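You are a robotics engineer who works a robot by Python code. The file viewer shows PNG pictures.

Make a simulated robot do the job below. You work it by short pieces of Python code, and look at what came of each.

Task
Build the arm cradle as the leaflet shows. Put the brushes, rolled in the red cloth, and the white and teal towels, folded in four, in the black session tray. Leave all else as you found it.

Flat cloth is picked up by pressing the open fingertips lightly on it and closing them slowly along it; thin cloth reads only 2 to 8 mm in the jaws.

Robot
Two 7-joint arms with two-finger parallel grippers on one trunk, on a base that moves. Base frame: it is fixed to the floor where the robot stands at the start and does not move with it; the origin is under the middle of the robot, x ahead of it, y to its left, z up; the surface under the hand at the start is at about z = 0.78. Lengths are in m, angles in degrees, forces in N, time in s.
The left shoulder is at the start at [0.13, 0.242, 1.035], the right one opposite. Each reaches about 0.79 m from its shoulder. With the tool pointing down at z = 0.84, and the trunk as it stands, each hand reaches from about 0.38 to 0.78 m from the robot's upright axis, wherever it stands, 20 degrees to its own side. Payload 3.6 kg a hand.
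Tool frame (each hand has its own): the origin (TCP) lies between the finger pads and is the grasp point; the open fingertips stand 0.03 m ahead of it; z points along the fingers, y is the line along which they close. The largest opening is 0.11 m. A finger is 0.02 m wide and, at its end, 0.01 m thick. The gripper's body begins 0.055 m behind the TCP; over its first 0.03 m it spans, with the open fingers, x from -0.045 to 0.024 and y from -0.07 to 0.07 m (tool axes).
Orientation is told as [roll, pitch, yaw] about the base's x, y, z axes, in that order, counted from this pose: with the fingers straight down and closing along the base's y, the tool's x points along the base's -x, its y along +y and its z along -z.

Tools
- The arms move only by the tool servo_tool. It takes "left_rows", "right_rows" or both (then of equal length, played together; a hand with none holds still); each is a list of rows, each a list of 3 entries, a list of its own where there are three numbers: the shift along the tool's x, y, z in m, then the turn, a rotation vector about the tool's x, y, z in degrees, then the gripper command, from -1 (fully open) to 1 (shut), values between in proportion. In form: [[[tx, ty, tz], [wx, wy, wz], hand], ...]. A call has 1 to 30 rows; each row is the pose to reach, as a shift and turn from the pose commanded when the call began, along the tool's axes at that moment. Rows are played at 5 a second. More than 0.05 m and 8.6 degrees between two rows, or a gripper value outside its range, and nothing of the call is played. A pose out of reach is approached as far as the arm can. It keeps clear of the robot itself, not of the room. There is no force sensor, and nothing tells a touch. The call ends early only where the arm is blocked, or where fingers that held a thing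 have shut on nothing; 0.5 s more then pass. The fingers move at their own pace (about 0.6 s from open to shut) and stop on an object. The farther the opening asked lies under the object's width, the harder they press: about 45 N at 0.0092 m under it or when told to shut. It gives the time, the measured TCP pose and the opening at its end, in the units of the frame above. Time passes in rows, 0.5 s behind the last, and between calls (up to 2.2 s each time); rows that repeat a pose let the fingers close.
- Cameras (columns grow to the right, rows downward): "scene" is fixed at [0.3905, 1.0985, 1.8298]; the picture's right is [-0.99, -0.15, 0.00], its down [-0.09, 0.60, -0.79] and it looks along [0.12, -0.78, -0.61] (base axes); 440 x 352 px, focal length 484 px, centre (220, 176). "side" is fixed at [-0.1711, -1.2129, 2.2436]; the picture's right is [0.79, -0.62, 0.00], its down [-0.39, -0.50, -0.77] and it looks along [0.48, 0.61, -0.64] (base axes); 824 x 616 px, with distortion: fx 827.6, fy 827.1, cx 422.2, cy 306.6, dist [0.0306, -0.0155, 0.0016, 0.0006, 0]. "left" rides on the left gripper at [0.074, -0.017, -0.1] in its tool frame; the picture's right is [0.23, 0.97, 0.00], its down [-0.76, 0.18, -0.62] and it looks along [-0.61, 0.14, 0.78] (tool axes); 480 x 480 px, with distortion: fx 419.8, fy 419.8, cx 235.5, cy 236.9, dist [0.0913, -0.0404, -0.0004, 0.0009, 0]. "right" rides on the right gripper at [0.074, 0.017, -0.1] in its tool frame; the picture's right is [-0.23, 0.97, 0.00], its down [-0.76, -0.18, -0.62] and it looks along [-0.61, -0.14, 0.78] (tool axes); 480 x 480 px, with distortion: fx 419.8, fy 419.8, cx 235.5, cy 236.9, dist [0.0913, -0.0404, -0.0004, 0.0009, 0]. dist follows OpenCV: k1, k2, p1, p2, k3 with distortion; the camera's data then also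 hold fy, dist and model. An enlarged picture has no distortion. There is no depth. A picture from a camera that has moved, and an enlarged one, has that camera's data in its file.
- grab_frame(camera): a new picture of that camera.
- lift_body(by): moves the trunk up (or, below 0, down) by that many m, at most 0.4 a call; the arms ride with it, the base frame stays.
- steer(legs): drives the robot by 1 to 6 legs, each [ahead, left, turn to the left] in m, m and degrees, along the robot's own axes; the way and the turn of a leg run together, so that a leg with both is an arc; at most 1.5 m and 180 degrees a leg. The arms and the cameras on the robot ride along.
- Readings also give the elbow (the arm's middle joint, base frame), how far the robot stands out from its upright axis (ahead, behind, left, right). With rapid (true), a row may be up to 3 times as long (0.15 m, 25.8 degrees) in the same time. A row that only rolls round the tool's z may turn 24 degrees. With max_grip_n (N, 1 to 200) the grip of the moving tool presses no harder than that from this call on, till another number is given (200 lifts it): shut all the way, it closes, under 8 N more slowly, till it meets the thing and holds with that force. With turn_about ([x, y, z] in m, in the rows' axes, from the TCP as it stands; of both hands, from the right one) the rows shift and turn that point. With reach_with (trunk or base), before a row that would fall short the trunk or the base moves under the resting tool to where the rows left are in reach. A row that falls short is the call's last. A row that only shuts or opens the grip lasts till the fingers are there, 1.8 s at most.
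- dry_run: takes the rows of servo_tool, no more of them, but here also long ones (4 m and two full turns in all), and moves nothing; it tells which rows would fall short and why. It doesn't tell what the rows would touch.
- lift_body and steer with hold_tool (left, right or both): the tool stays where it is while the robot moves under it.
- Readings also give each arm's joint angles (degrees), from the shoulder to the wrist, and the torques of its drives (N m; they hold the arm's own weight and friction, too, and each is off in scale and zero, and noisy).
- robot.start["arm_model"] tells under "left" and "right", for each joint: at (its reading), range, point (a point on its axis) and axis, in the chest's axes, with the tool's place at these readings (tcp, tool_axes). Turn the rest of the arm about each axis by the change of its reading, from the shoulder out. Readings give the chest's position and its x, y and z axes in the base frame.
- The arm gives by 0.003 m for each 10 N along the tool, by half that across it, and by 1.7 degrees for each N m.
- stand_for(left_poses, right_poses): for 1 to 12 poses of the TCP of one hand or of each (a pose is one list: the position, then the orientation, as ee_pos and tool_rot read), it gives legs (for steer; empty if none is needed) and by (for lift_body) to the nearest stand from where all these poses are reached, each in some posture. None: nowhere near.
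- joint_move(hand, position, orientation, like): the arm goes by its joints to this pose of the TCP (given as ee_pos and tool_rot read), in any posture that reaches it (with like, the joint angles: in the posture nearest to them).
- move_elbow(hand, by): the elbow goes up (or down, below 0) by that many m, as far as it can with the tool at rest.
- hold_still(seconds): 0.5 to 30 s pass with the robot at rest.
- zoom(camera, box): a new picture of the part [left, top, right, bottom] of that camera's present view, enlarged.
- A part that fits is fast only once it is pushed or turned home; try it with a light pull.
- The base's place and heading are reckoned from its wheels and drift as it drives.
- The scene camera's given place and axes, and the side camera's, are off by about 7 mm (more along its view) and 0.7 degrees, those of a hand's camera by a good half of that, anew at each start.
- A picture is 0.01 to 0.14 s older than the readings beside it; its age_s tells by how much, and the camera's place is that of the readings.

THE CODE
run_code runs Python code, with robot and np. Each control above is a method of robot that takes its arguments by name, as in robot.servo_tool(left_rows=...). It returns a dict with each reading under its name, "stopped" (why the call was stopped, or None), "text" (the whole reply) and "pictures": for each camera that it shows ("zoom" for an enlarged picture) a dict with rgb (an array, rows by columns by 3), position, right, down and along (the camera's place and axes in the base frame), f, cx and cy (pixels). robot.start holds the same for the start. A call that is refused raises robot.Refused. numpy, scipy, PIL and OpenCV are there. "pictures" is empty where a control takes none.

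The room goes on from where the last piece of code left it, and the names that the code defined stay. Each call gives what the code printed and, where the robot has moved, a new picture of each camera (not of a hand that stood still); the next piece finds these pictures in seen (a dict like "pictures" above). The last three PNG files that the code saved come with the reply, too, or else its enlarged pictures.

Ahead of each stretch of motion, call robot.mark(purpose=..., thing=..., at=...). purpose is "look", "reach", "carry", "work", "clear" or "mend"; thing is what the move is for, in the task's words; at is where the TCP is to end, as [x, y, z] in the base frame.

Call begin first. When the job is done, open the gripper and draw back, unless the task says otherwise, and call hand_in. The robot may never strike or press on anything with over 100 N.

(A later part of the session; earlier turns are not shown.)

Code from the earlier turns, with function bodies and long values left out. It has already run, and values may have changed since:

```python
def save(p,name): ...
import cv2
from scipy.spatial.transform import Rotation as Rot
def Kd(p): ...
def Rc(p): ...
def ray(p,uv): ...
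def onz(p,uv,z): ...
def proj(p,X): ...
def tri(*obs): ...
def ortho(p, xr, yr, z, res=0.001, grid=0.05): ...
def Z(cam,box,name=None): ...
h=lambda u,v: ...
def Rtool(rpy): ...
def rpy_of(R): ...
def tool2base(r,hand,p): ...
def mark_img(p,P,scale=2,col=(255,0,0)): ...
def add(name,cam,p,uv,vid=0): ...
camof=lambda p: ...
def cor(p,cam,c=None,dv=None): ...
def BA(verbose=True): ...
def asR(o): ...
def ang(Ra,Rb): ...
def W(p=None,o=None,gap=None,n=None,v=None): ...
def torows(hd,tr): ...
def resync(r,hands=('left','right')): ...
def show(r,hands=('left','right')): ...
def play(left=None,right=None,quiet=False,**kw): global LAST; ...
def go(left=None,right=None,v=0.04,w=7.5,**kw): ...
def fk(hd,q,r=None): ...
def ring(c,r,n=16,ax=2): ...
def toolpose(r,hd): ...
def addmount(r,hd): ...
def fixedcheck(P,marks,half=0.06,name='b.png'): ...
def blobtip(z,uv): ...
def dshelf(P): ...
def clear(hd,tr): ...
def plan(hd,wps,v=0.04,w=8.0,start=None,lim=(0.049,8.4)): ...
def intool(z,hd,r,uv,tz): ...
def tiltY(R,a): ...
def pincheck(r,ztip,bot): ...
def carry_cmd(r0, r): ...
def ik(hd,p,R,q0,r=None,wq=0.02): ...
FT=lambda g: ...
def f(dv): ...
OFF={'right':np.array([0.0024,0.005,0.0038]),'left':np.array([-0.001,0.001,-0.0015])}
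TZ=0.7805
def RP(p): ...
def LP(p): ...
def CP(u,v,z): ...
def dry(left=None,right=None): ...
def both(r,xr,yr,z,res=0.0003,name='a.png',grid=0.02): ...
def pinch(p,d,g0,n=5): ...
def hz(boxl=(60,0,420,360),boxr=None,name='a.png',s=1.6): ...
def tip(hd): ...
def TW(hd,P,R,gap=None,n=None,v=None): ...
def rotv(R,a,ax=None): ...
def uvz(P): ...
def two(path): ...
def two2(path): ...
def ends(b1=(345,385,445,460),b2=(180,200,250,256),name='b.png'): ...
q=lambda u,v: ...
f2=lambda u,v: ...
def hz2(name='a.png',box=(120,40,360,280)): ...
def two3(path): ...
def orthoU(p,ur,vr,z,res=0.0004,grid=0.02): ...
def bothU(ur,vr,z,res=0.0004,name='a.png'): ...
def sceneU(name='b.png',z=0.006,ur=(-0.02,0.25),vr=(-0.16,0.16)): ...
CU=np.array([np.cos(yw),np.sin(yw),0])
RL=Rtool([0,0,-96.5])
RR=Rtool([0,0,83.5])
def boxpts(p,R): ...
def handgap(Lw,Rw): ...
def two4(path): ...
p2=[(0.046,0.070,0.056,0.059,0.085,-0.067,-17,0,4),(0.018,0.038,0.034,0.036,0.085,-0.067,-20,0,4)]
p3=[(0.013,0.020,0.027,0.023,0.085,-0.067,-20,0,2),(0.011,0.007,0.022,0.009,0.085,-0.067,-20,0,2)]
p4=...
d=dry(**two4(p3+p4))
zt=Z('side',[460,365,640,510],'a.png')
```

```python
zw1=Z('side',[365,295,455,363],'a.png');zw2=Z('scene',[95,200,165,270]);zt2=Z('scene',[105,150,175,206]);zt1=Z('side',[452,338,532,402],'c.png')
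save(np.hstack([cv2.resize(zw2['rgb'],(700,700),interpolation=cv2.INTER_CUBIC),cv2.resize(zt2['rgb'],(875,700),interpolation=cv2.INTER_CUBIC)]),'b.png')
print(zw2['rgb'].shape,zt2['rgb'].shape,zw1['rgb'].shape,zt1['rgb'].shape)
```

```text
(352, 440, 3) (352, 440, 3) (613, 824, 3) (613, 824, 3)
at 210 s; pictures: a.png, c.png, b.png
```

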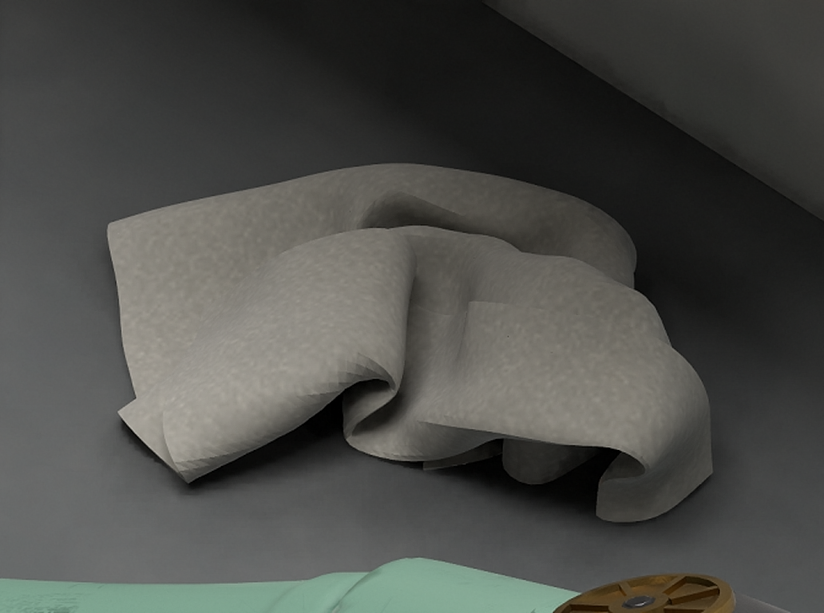

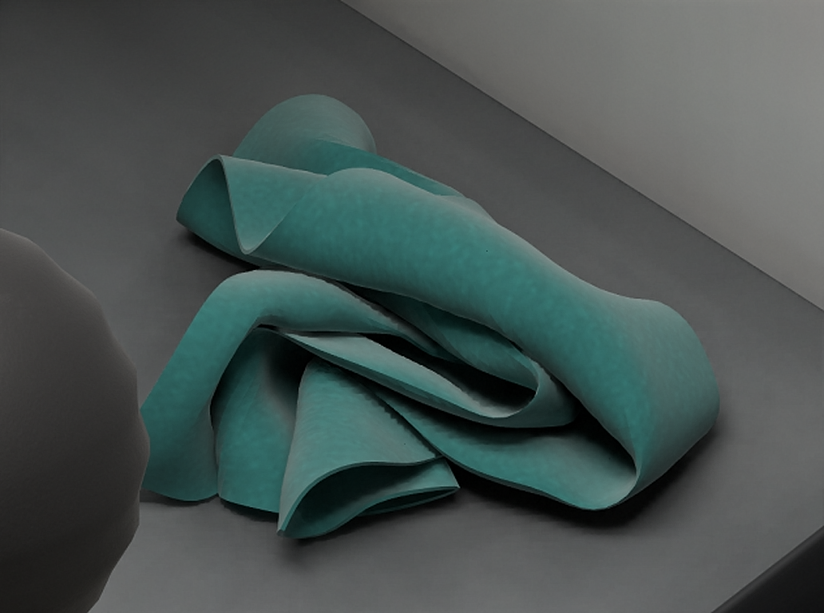

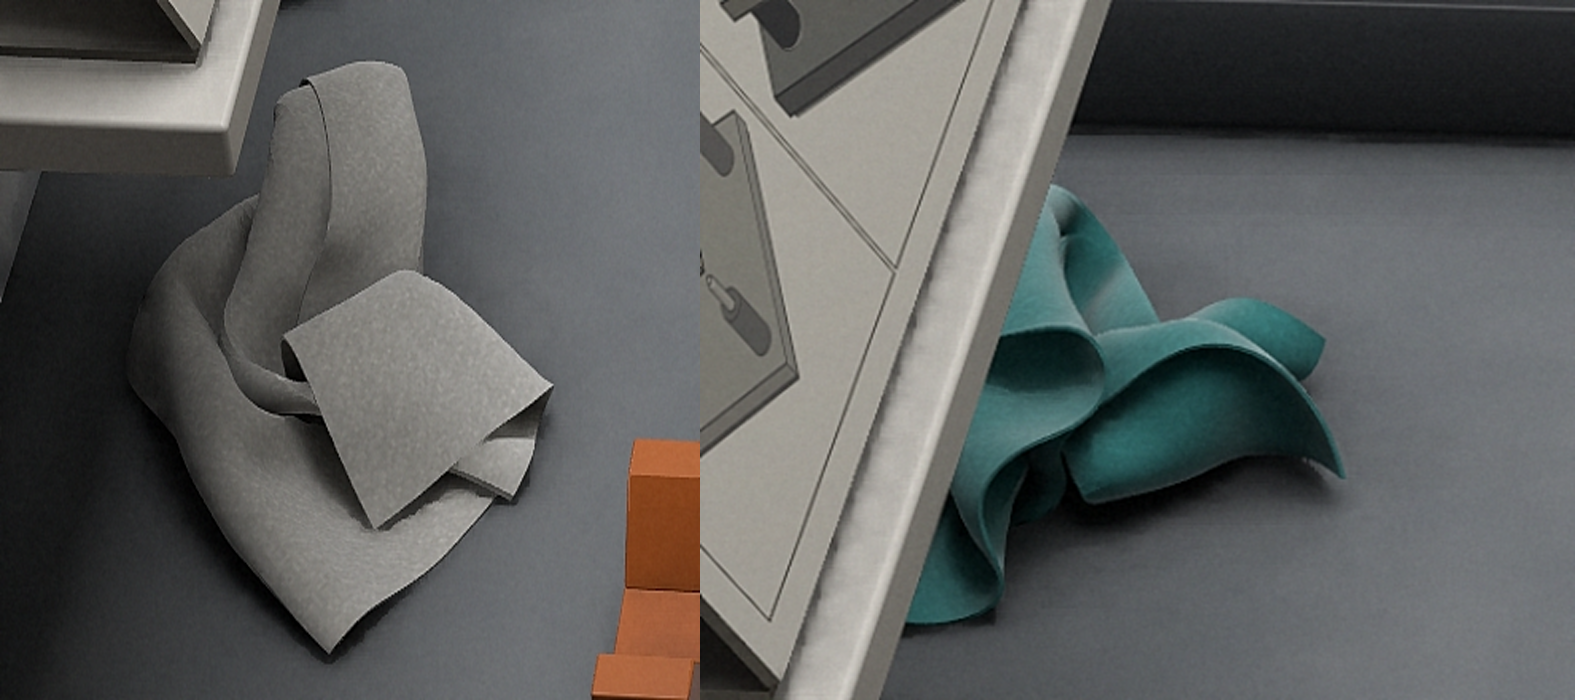

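```python
RG=rotv(RR,14,CU)
Lw=[W([0.50,0.075,0.90],rotv(Rtool([0,0,-66]),-8),0.03,4),W([0.60,0.15,0.925],rotv(Rtool([0,0,0]),-20,[0,1,0]),0.04,8)]
Rw=[TW('right',CP(0.03,-0.05,0.055),rotv(RR,6,CU),0.05,4),TW('right',CP(0.063,0.012,0.04),RG,0.085,5)]
d=dry(Lw,Rw);print(handgap(Lw,Rw),clear('left',plan('left',Lw)))
if 'every row' in d['text']:
    robot.mark(purpose='reach',thing='brushes rolled in the red cloth',at=TW('right',CP(0.063,0.012,0.006),RG)['p'].round(3).tolist())
    r=go(Lw,Rw)
    zl,zr=hz((0,0,480,480),name='b.png',s=1.4)
    save(orthoU(cor(zr,'right',dv=OFF['right']),(-0.04,0.14),(-0.14,0.16),0.012,0.0004),'a.png');z1,z2=sceneU('c.png',z=0.012,ur=(-0.03,0.16))
```

```text
every row is in reach
[0.065 0.066 0.068 0.07  0.067 0.067 0.069 0.073 0.079 0.094 0.106 0.114] [0.25  0.244 0.23  0.217 0.203 0.192 0.183 0.175 0.169 0.164 0.161 0.159]
left pos [0.6, 0.1502, 0.9253] err mm [0.  0.2 0.3] rot [0.1, -20.0, -0.1] gap 0.04 
   q [125.8, 35.7, -124.8, 129.0, 92.4, -74.3, 117.2] tq [11.57, -1.37, 6.7, -1.58, -0.22, -0.14, 0.13] elb [0.488, 0.4042, 1.235]
right pos [0.5319, -0.0508, 0.8461] err mm [-0.2  0.1 -0.2] rot [0.0, -13.8, 83.6] gap 0.0847 
   q [99.6, 29.4, -110.2, 122.6, 93.4, -70.2, 32.3] tq [11.36, 0.62, 7.66, 0.11, -0.34, 0.16, 0.12] elb [0.5229, -0.3711, 1.1212]
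t 213.3 chest [0.2195, -0.0002, 1.1415] base [0.1508, 0.001, 0.3] stopped None
at 213 s; pictures: scene, right, left, side, b.png, a.png, c.png
```

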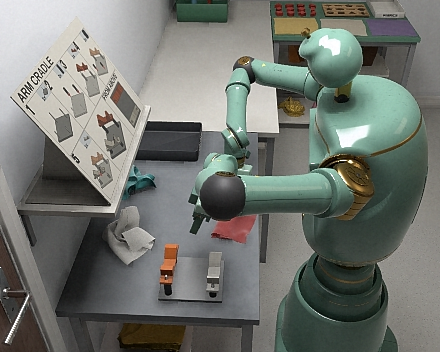

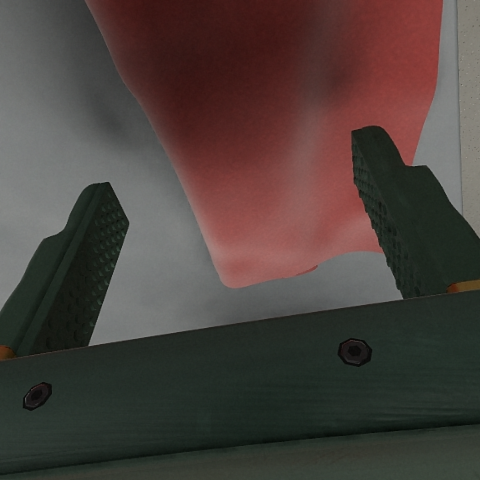

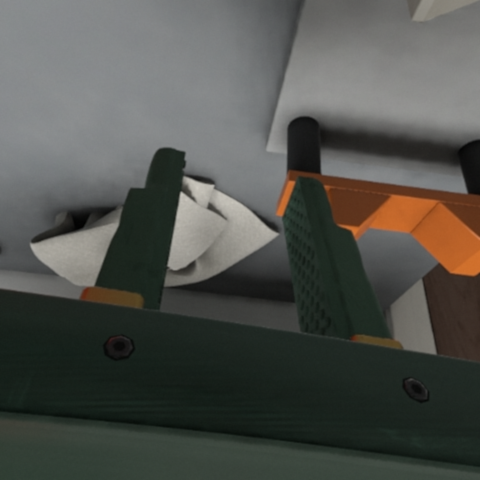

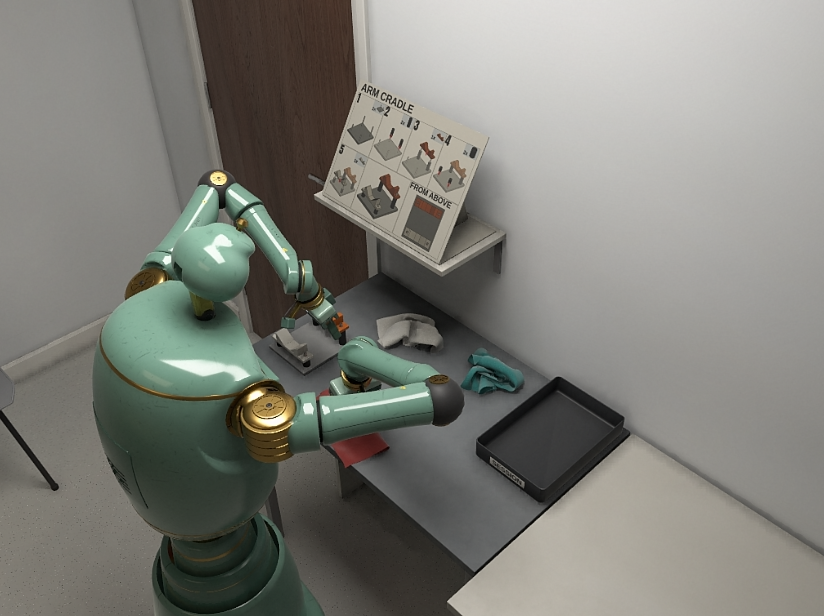

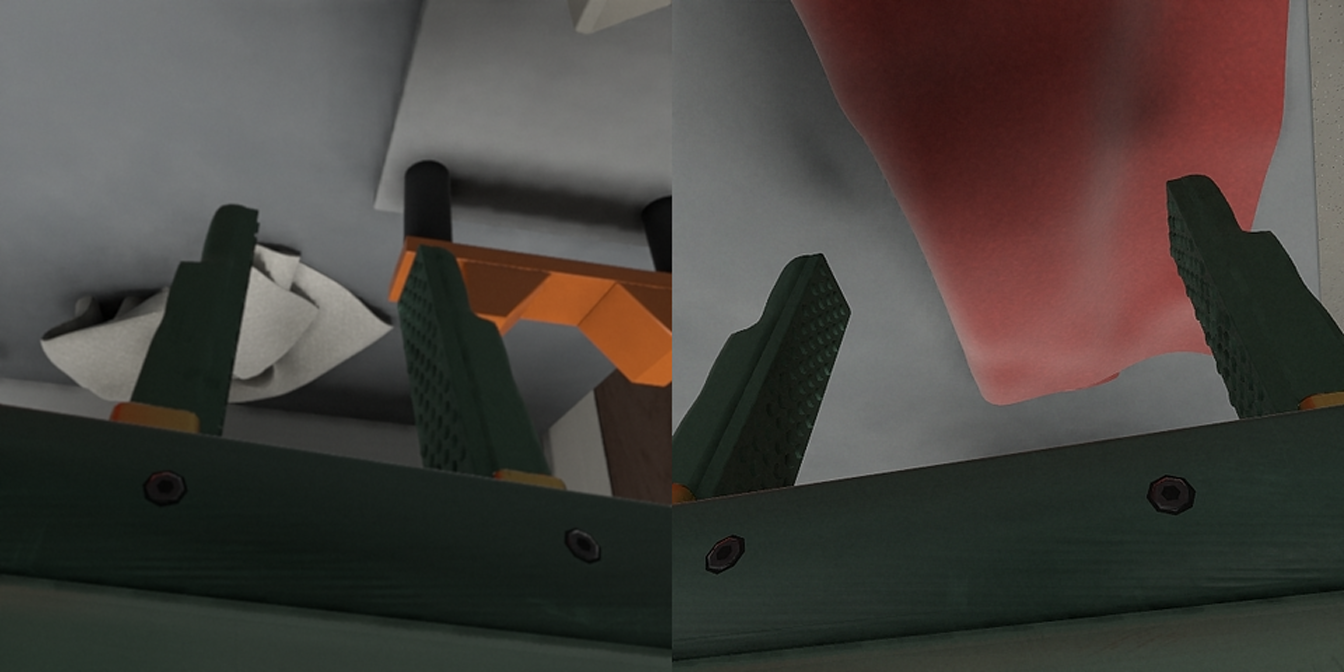

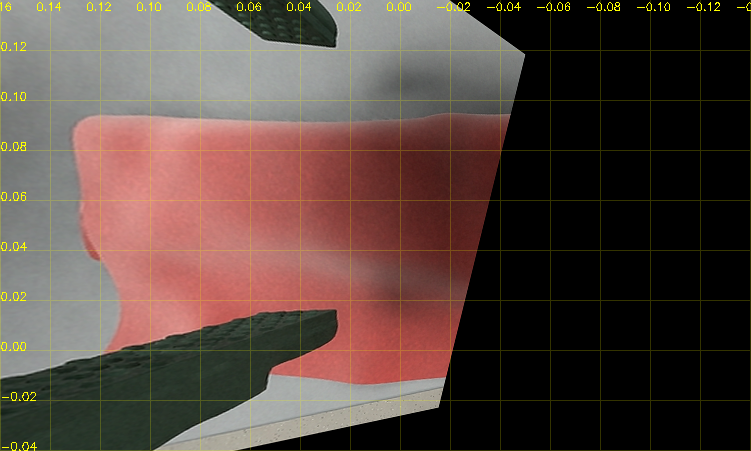

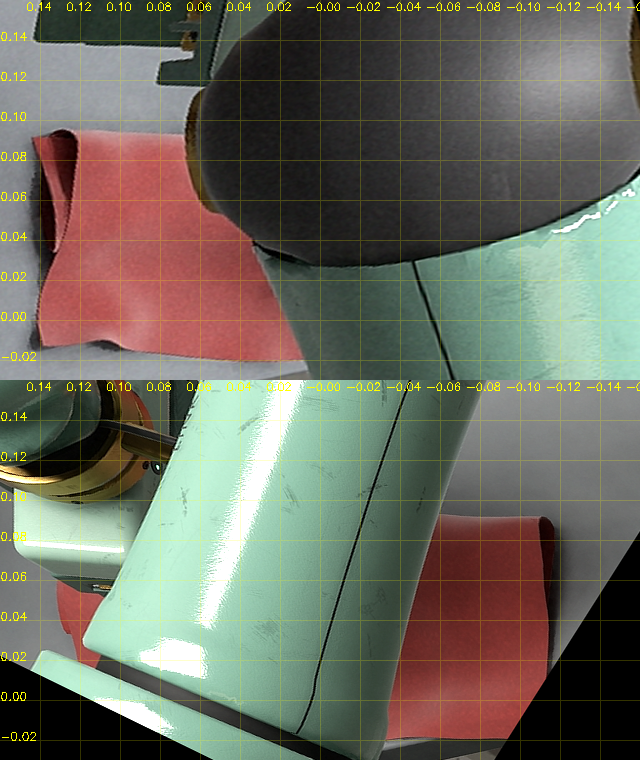

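```python
r=go(None,[TW('right',CP(0.060,0.012,0.018),RG,0.085,2),TW('right',CP(0.060,0.012,0.006),RG,0.085,2),TW('right',CP(0.060,0.012,0.006),RG,0.055,3)],max_grip_n=25)
r=go(None,[TW('right',CP(0.060,0.012,0.006),RG,0.0,1),TW('right',CP(0.060,0.012,0.006),RG,0.0,1)])
zr=Z('right',[0,0,480,480],'a.png');z1,z2=sceneU('c.png',z=0.012,ur=(-0.03,0.16))
```

```text
right pos [0.5281, -0.0503, 0.8126] err mm [-1.1  0.3  0.3] rot [0.2, -13.8, 83.7] gap 0.0551 
   q [94.8, 28.6, -111.8, 120.3, 87.6, -68.5, 32.2] tq [11.86, 1.01, 7.75, 0.47, -0.22, 0.15, 0.1] elb [0.522, -0.3679, 1.096]
t 220.6 chest [0.2195, -0.0002, 1.1415] base [0.1508, 0.001, 0.3] stopped None
right pos [0.5281, -0.0503, 0.8133] err mm [-1.1  0.3  1. ] rot [-0.1, -13.9, 83.7] gap 0.0377 
   q [94.8, 28.7, -111.8, 120.6, 87.2, -68.5, 32.5] tq [10.27, 0.31, 6.23, 0.46, -0.18, -0.01, 0.17] elb [0.522, -0.3679, 1.096]
t 222.0 chest [0.2193, -0.0001, 1.1416] base [0.1508, 0.001, 0.3] stopped None
at 222 s; pictures: scene, right, side, a.png, c.png
```

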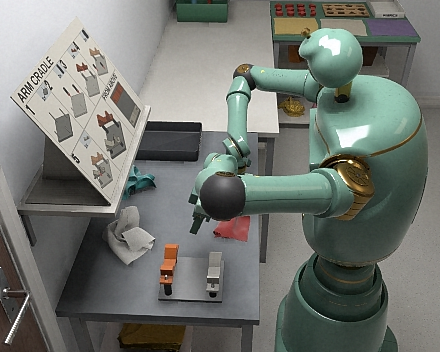

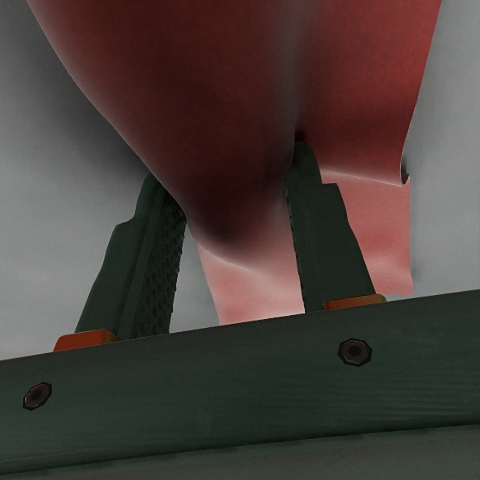

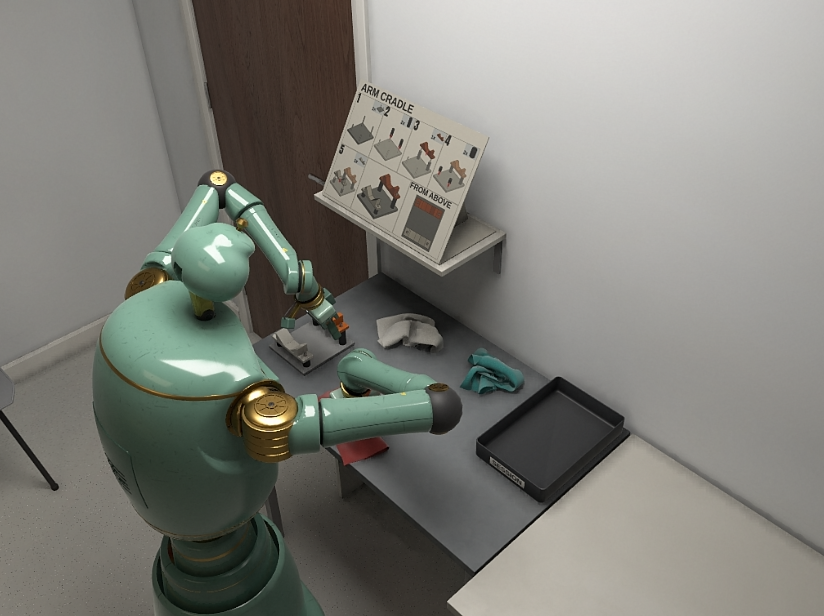

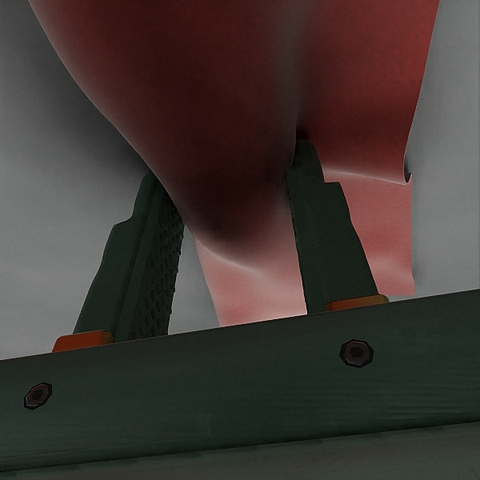

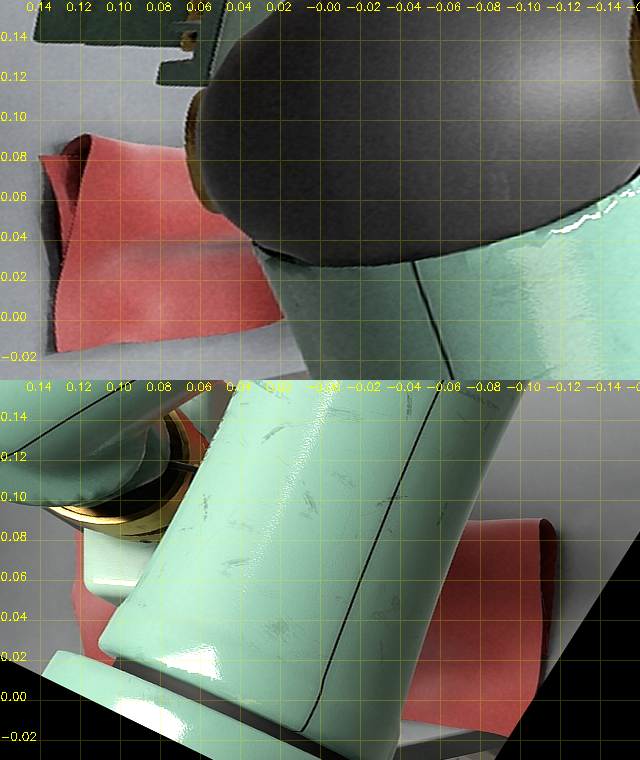

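```python
TO=np.array([0.848,-0.381,TZ]);ty=np.radians(5.4);TA=np.array([np.cos(ty),np.sin(ty),0]);TB=np.array([-np.sin(ty),np.cos(ty),0])
def TP(a,b,z): return TO+a*TA+b*TB+[0,0,z]
def abz(P): d=np.array(P)-TO;return np.array([d@TA,d@TB,d[2]]).round(4)
def yawR(R,a): return Rot.from_rotvec([0,0,np.radians(a)]).as_matrix()@R
RT=yawR(RG,5.4-83.5)
print(rpy_of(RT))
Rw1=[TW('right',CP(0.062,0.012,0.02),RG,0.0,2),TW('right',CP(0.075,0.0,0.075),RG,0.0,3)]
Rw2=[TW('right',[0.63,-0.20,TZ+0.12],yawR(RG,-35),0.0,7),TW('right',TP(-0.02,-0.01,0.115),RT,0.0,8)]
d=dry(None,Rw1+Rw2+[TW('right',TP(-0.005,-0.01,0.05),rotv(RT,-30,TA),0.0),TW('right',TP(-0.005,0.056,0.009),rotv(RT,8,TA),0.0)]);print(clear('right',plan('right',Rw1+Rw2)),handgap(None,Rw1+Rw2))
robot.mark(purpose='carry',thing='brushes rolled in the red cloth',at=TW('right',TP(-0.005,0.056,0.009),RT)['p'].round(3).tolist())
r=go(None,Rw1)
zr=Z('right',[0,0,480,480],'a.png');z2=Z('scene',[185,175,275,247],'b.png');z1=Z('side',[310,370,430,460],'c.png')
```

```text
[ 3.18055468e-15 -1.40000000e+01  5.40000000e+00]
every row is in reach
[0.223 0.22  0.21  0.201 0.193 0.186 0.176 0.171 0.171 0.177 0.187 0.194
 0.194 0.189 0.184 0.187 0.199 0.217 0.24  0.266] [0.12  0.119 0.118 0.118 0.117 0.133 0.146 0.157 0.17  0.186 0.204 0.222
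 0.242 0.265 0.293 0.323 0.355 0.386 0.412 0.438]
right pos [0.5421, -0.0645, 0.8815] err mm [-0.6 -0.3  0.2] rot [-0.1, -14.0, 83.6] gap 0.0371 
   q [104.3, 32.8, -108.2, 124.1, 100.5, -71.9, 29.0] tq [11.56, 0.02, 7.96, -0.84, -0.21, 0.12, 0.11] elb [0.516, -0.3881, 1.1452]
t 224.2 chest [0.2194, -0.0002, 1.1416] base [0.1508, 0.001, 0.3] stopped None
at 225 s; pictures: scene, right, side, a.png, b.png, c.png
```

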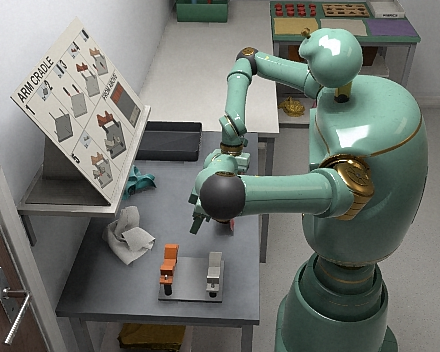

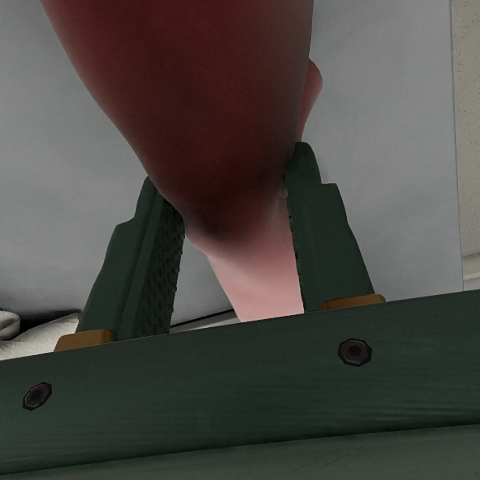

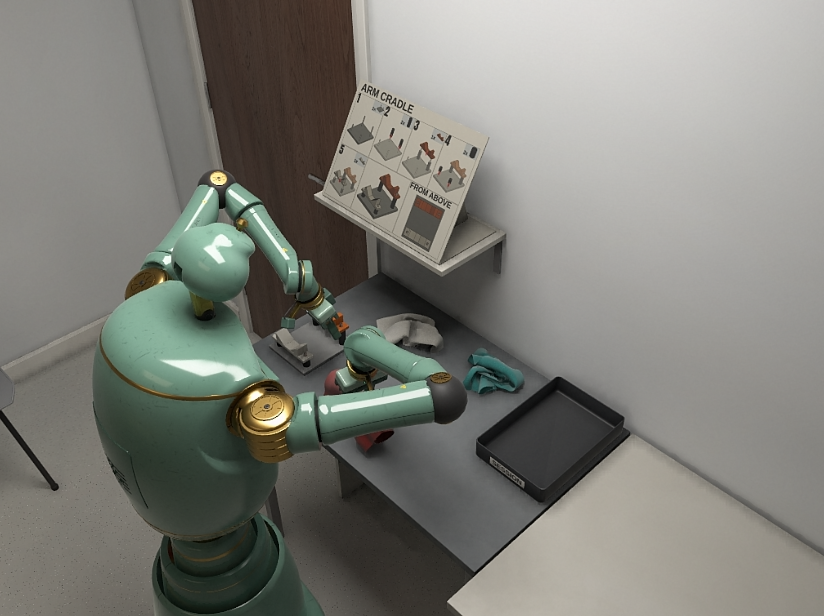

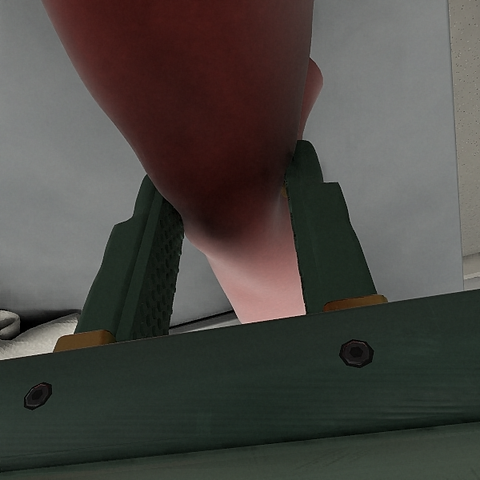

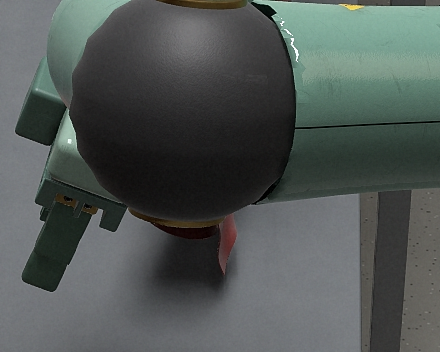

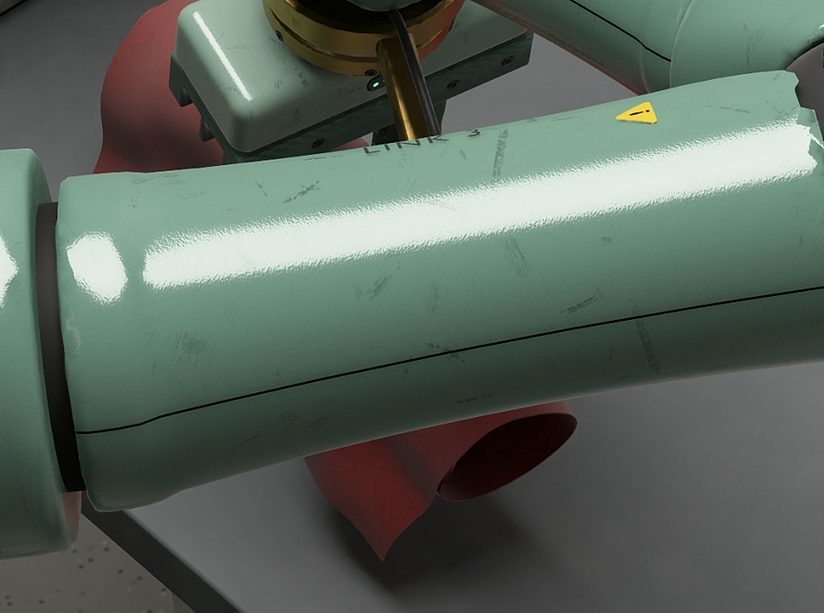

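```python
Rw2=[TW('right',[0.63,-0.20,TZ+0.12],yawR(RG,-35),0.0,7),TW('right',TP(-0.01,-0.015,0.115),RT,0.0,8)]
r=go(None,Rw2)
zr=Z('right',[0,0,480,480],'a.png');z2=Z('scene',[110,85,220,173],'b.png');z1=Z('side',[460,365,640,510],'c.png')
```

```text
right pos [0.8315, -0.4031, 0.9218] err mm [-0.7 -0.5  0.5] rot [0.0, -14.0, 5.4] gap 0.0368 
   q [104.2, 39.4, -105.5, 48.3, 122.9, -79.9, 25.4] tq [16.31, -0.35, 6.92, -2.47, -0.18, 0.13, 0.08] elb [0.4978, -0.4181, 1.1429]
t 228.7 chest [0.2198, -0.0004, 1.1403] base [0.1507, 0.001, 0.3] stopped None
at 229 s; pictures: scene, right, side, a.png, b.png, c.png
```

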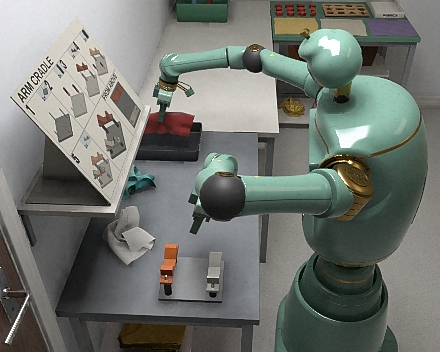

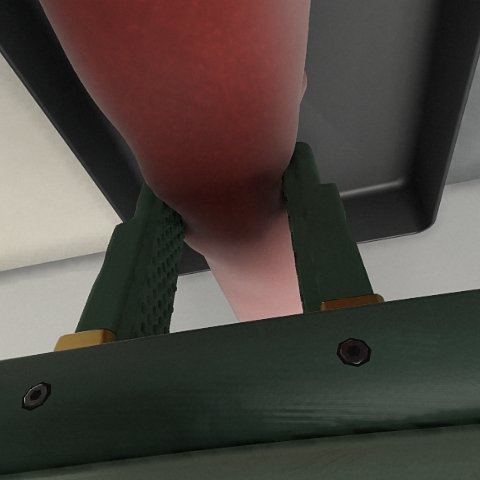

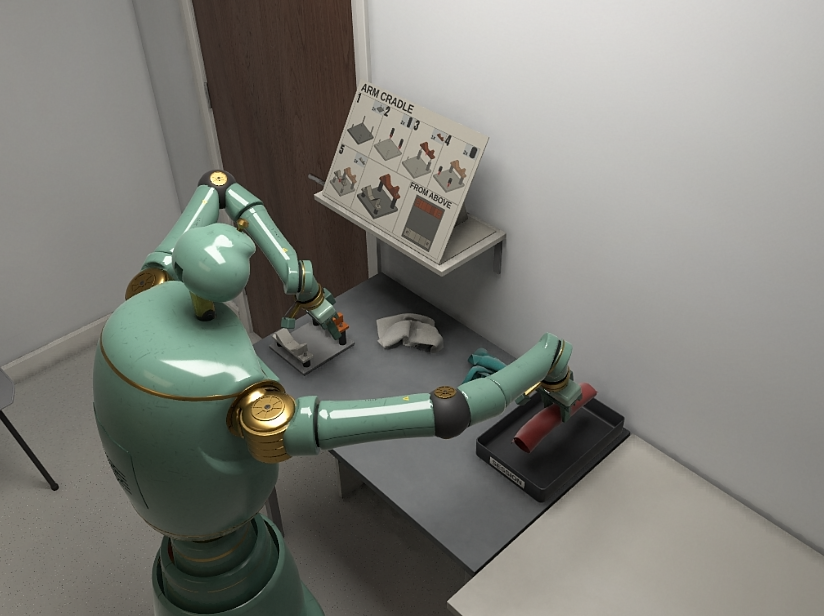

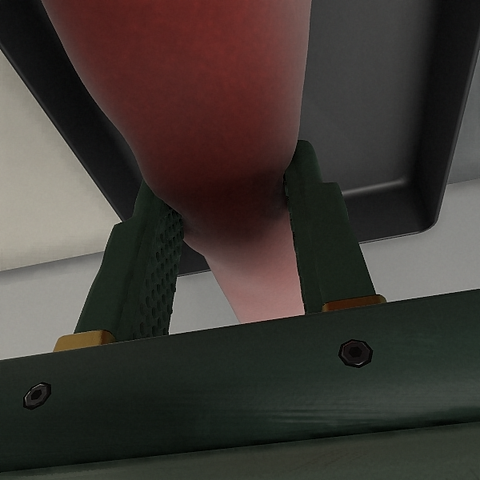

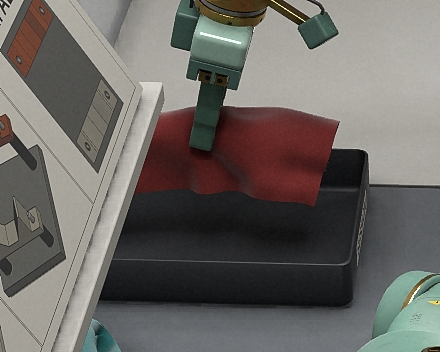

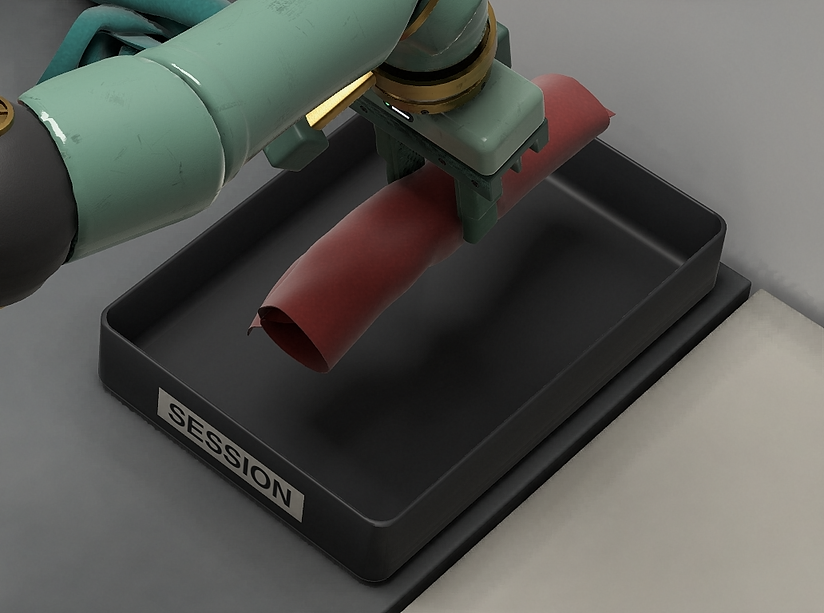

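```python
S=cor(z2,'scene');D=cor(z1,'side')
print('tip',abz(tip('right')))
P,e=tri((S,(316,206)),(D,(248,336)));print('tail corner',abz(P),e)
for uv in [(262,310),(328,372),(612,115),(545,75)]:
    print(uv,abz(onz(D,uv,TZ+0.12)))
zr=Z('right',[0,0,480,480]);Rr=cor(zr,'right',dv=OFF['right'])
for uv in [(432,228),(480,30),(360,241)]: print('rim',abz(onz(Rr,uv,0.83)))
print(abz(onz(Rr,(408,188),0.785)))
```

```text
tip [-0.01  -0.015  0.115]
tail corner [-0.1107  0.0255  0.0637] [0.0003, 0.0003]
(262, 310) [-0.1317  0.0017  0.12  ]
(328, 372) [-0.1391 -0.0481  0.12  ]
(612, 115) [ 0.106  -0.0383  0.12  ]
(545, 75) [0.1048 0.0055 0.12  ]
rim [0.1329 0.0928 0.0495]
rim [-0.0041  0.094   0.0495]
rim [0.1335 0.0453 0.0495]
[0.1407 0.091  0.0045]
at 230 s; pictures: 439_zoom.png
```

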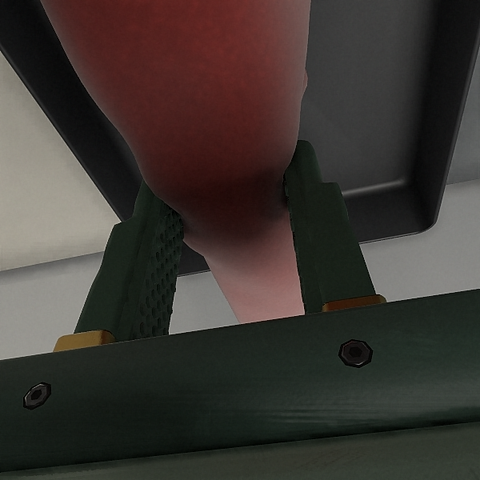

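```python
Rw=[TW('right',TP(-0.002,-0.022,0.075),rotv(RT,-24,TA),0.0,3),TW('right',TP(-0.002,-0.018,0.052),rotv(RT,-26,TA),0.0,2),TW('right',TP(-0.002,0.006,0.040),rotv(RT,-22,TA),0.0,3),TW('right',TP(-0.002,0.030,0.026),rotv(RT,-10,TA),0.0,3)]
Rw3=[TW('right',TP(-0.002,0.053,0.015),rotv(RT,5,TA),0.0,3)]
d=dry(None,Rw+Rw3)
if 'every row' in d['text']:
    r=go(None,Rw)
    zr=Z('right',[0,0,480,480],'a.png');z2=Z('scene',[120,100,210,172],'b.png');z1=Z('side',[460,365,640,510],'c.png')
```

```text
every row is in reach
right pos [0.8351, -0.3516, 0.8323] err mm [-0.4  0.4  0.4] rot [-10.2, -13.6, 7.9] gap 0.0368 
   q [97.5, 31.1, -112.5, 50.6, 107.9, -68.7, 36.3] tq [17.13, 1.5, 6.1, -2.5, -0.49, 0.14, 0.12] elb [0.518, -0.3798, 1.1099]
t 232.1 chest [0.2194, -0.0003, 1.1415] base [0.1508, 0.001, 0.3] stopped None
at 232 s; pictures: scene, right, side, a.png, b.png, c.png
```

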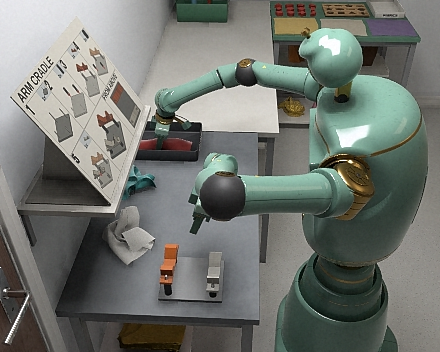

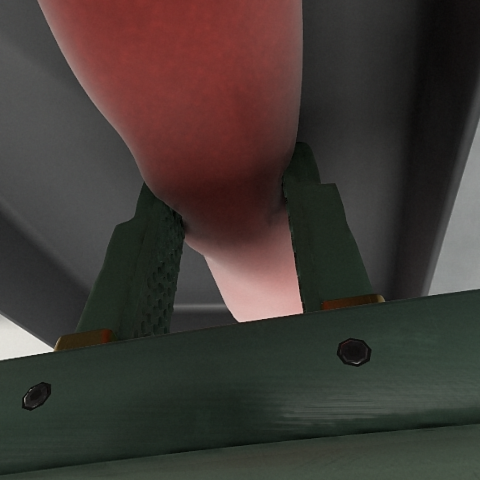

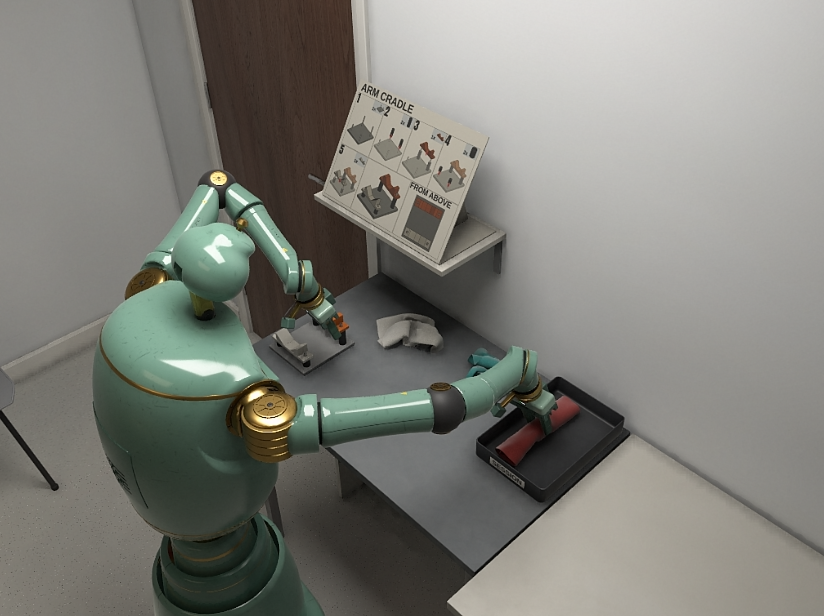

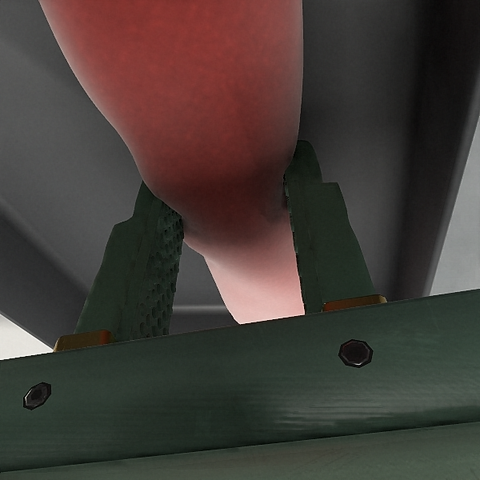

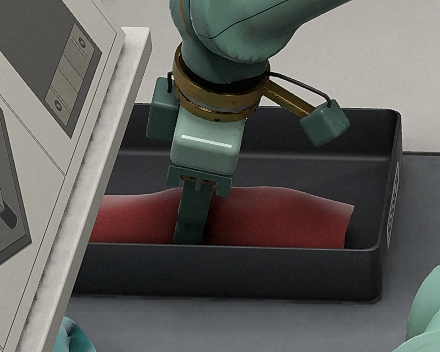

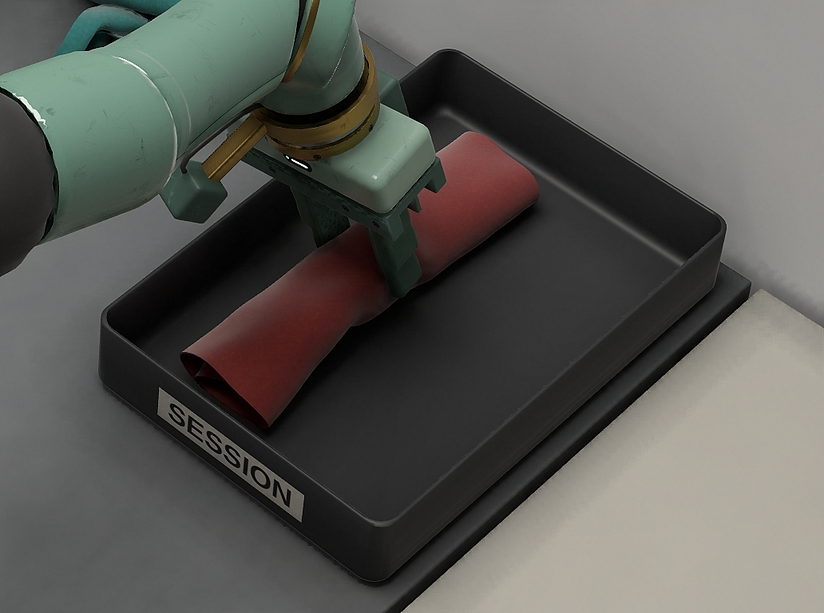

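```python
Rr=cor(zr,'right',dv=OFF['right'])
for uv in [(479,120),(455,205),(433,292)]: print('rim',abz(onz(Rr,uv,0.83)),abz(onz(Rr,uv,0.825)))
for uv in [(418,100),(403,240)]: print('floor',abz(onz(Rr,uv,0.785)))
r=go(None,[TW('right',TP(-0.001,0.054,0.014),rotv(RT,6,TA),0.0,3)])
zr=Z('right',[0,0,480,480],'a.png');z1=Z('side',[460,365,640,510],'c.png')
```

```text
rim [-0.0385  0.0969  0.0495] [-0.0342  0.0988  0.0445]
rim [-0.0102  0.0968  0.0495] [-0.0041  0.0986  0.0445]
rim [0.0372 0.0974 0.0495] [0.0462 0.0993 0.0445]
floor [-0.0108  0.093   0.0045]
floor [0.068  0.0946 0.0045]
right pos [0.8345, -0.3355, 0.8209] err mm [-0.5  0.5  0.8] rot [6.2, -14.0, 3.9] gap 0.0368 
   q [91.7, 32.1, -101.8, 43.3, 120.8, -68.3, 22.9] tq [16.21, 1.27, 6.28, -1.95, -0.08, 0.16, 0.08] elb [0.5129, -0.3831, 1.087]
t 233.7 chest [0.2192, -0.0002, 1.1416] base [0.1508, 0.001, 0.3] stopped None
at 234 s; pictures: scene, right, side, a.png, c.png
```

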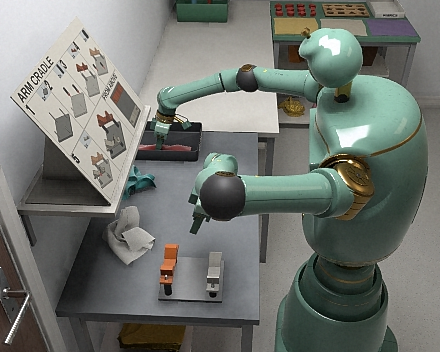

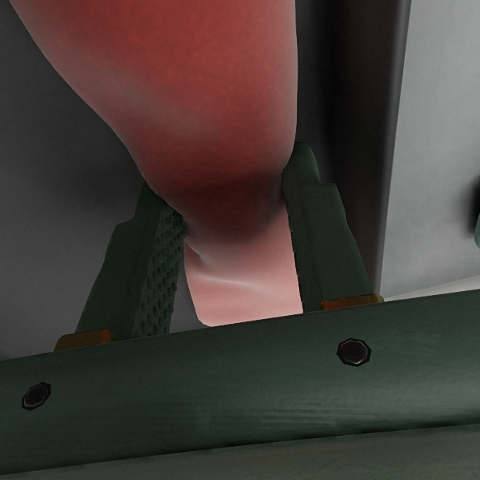

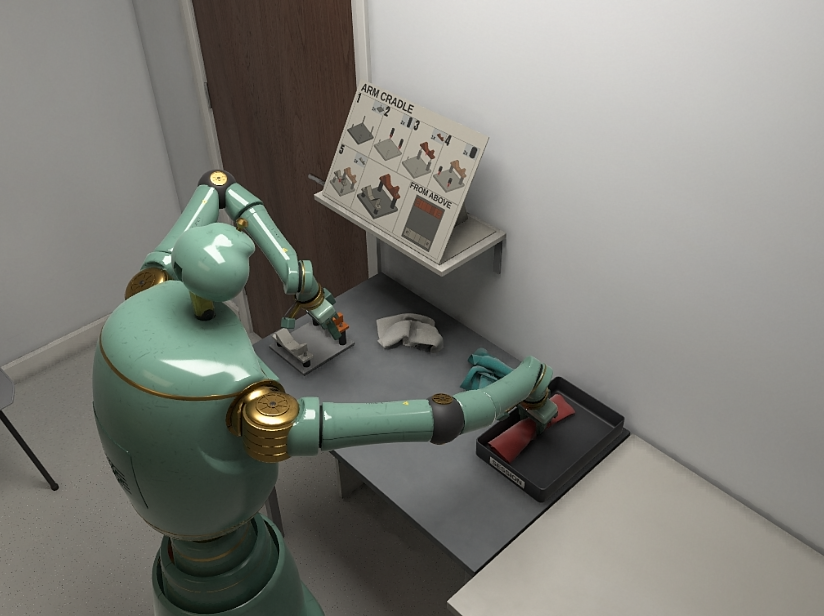

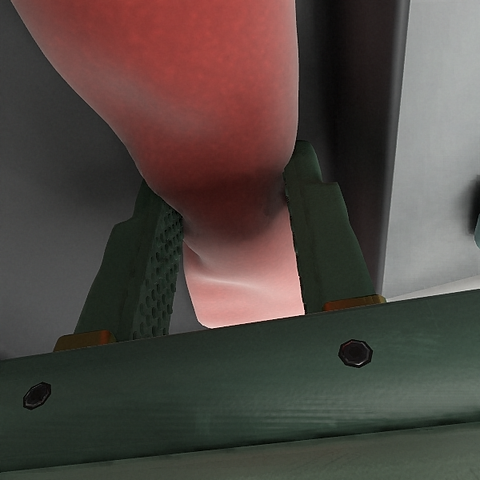

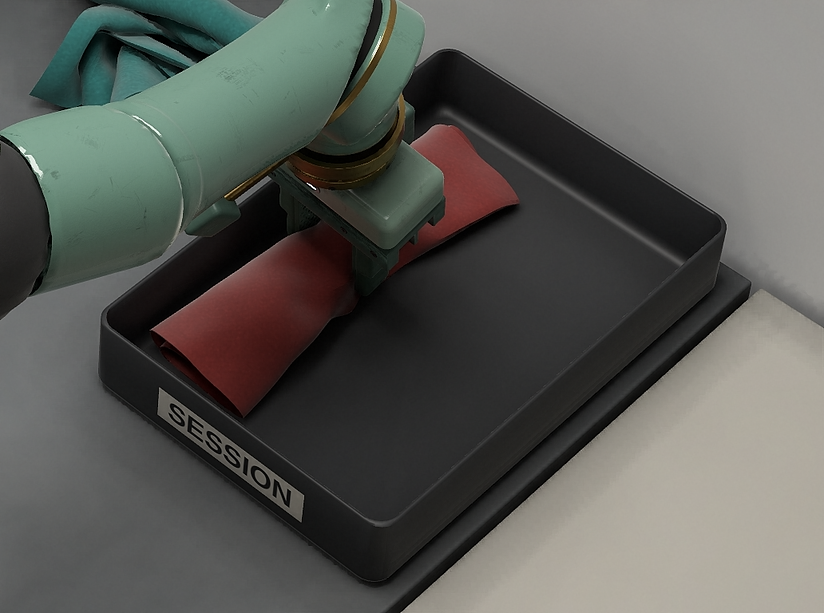

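```python
zt3=Z('side',[452,338,532,402])
R6=rotv(RT,6,TA)
robot.mark(purpose='clear',thing='brushes rolled in the red cloth',at=TW('right',TP(-0.03,0.04,0.10),RT)['p'].round(3).tolist())
r=go(None,[TW('right',TP(-0.001,0.057,0.013),R6,0.0,1),TW('right',TP(-0.001,0.0535,0.013),R6,0.048,2),TW('right',TP(-0.001,0.046,0.014),R6,0.066,2),TW('right',TP(-0.008,0.043,0.045),R6,0.066,2),TW('right',TP(-0.04,0.05,0.10),RT,0.06,2)],max_grip_n=200)
zr=Z('right',[0,0,480,480],'a.png');z1=Z('side',[460,365,640,510],'c.png');save(zt3,'b.png')
```

```text
right pos [0.795, -0.3403, 0.9065] err mm [-1.2  0.4  0.2] rot [-0.1, -14.2, 5.2] gap 0.0597 
   q [107.4, 43.9, -110.6, 71.2, 115.0, -74.3, 42.8] tq [14.82, -0.73, 8.11, -2.53, -0.23, 0.07, 0.06] elb [0.4821, -0.439, 1.155]
t 236.0 chest [0.2194, -0.0002, 1.1413] base [0.1508, 0.001, 0.3] stopped None
at 236 s; pictures: scene, right, side, a.png, c.png, b.png
```

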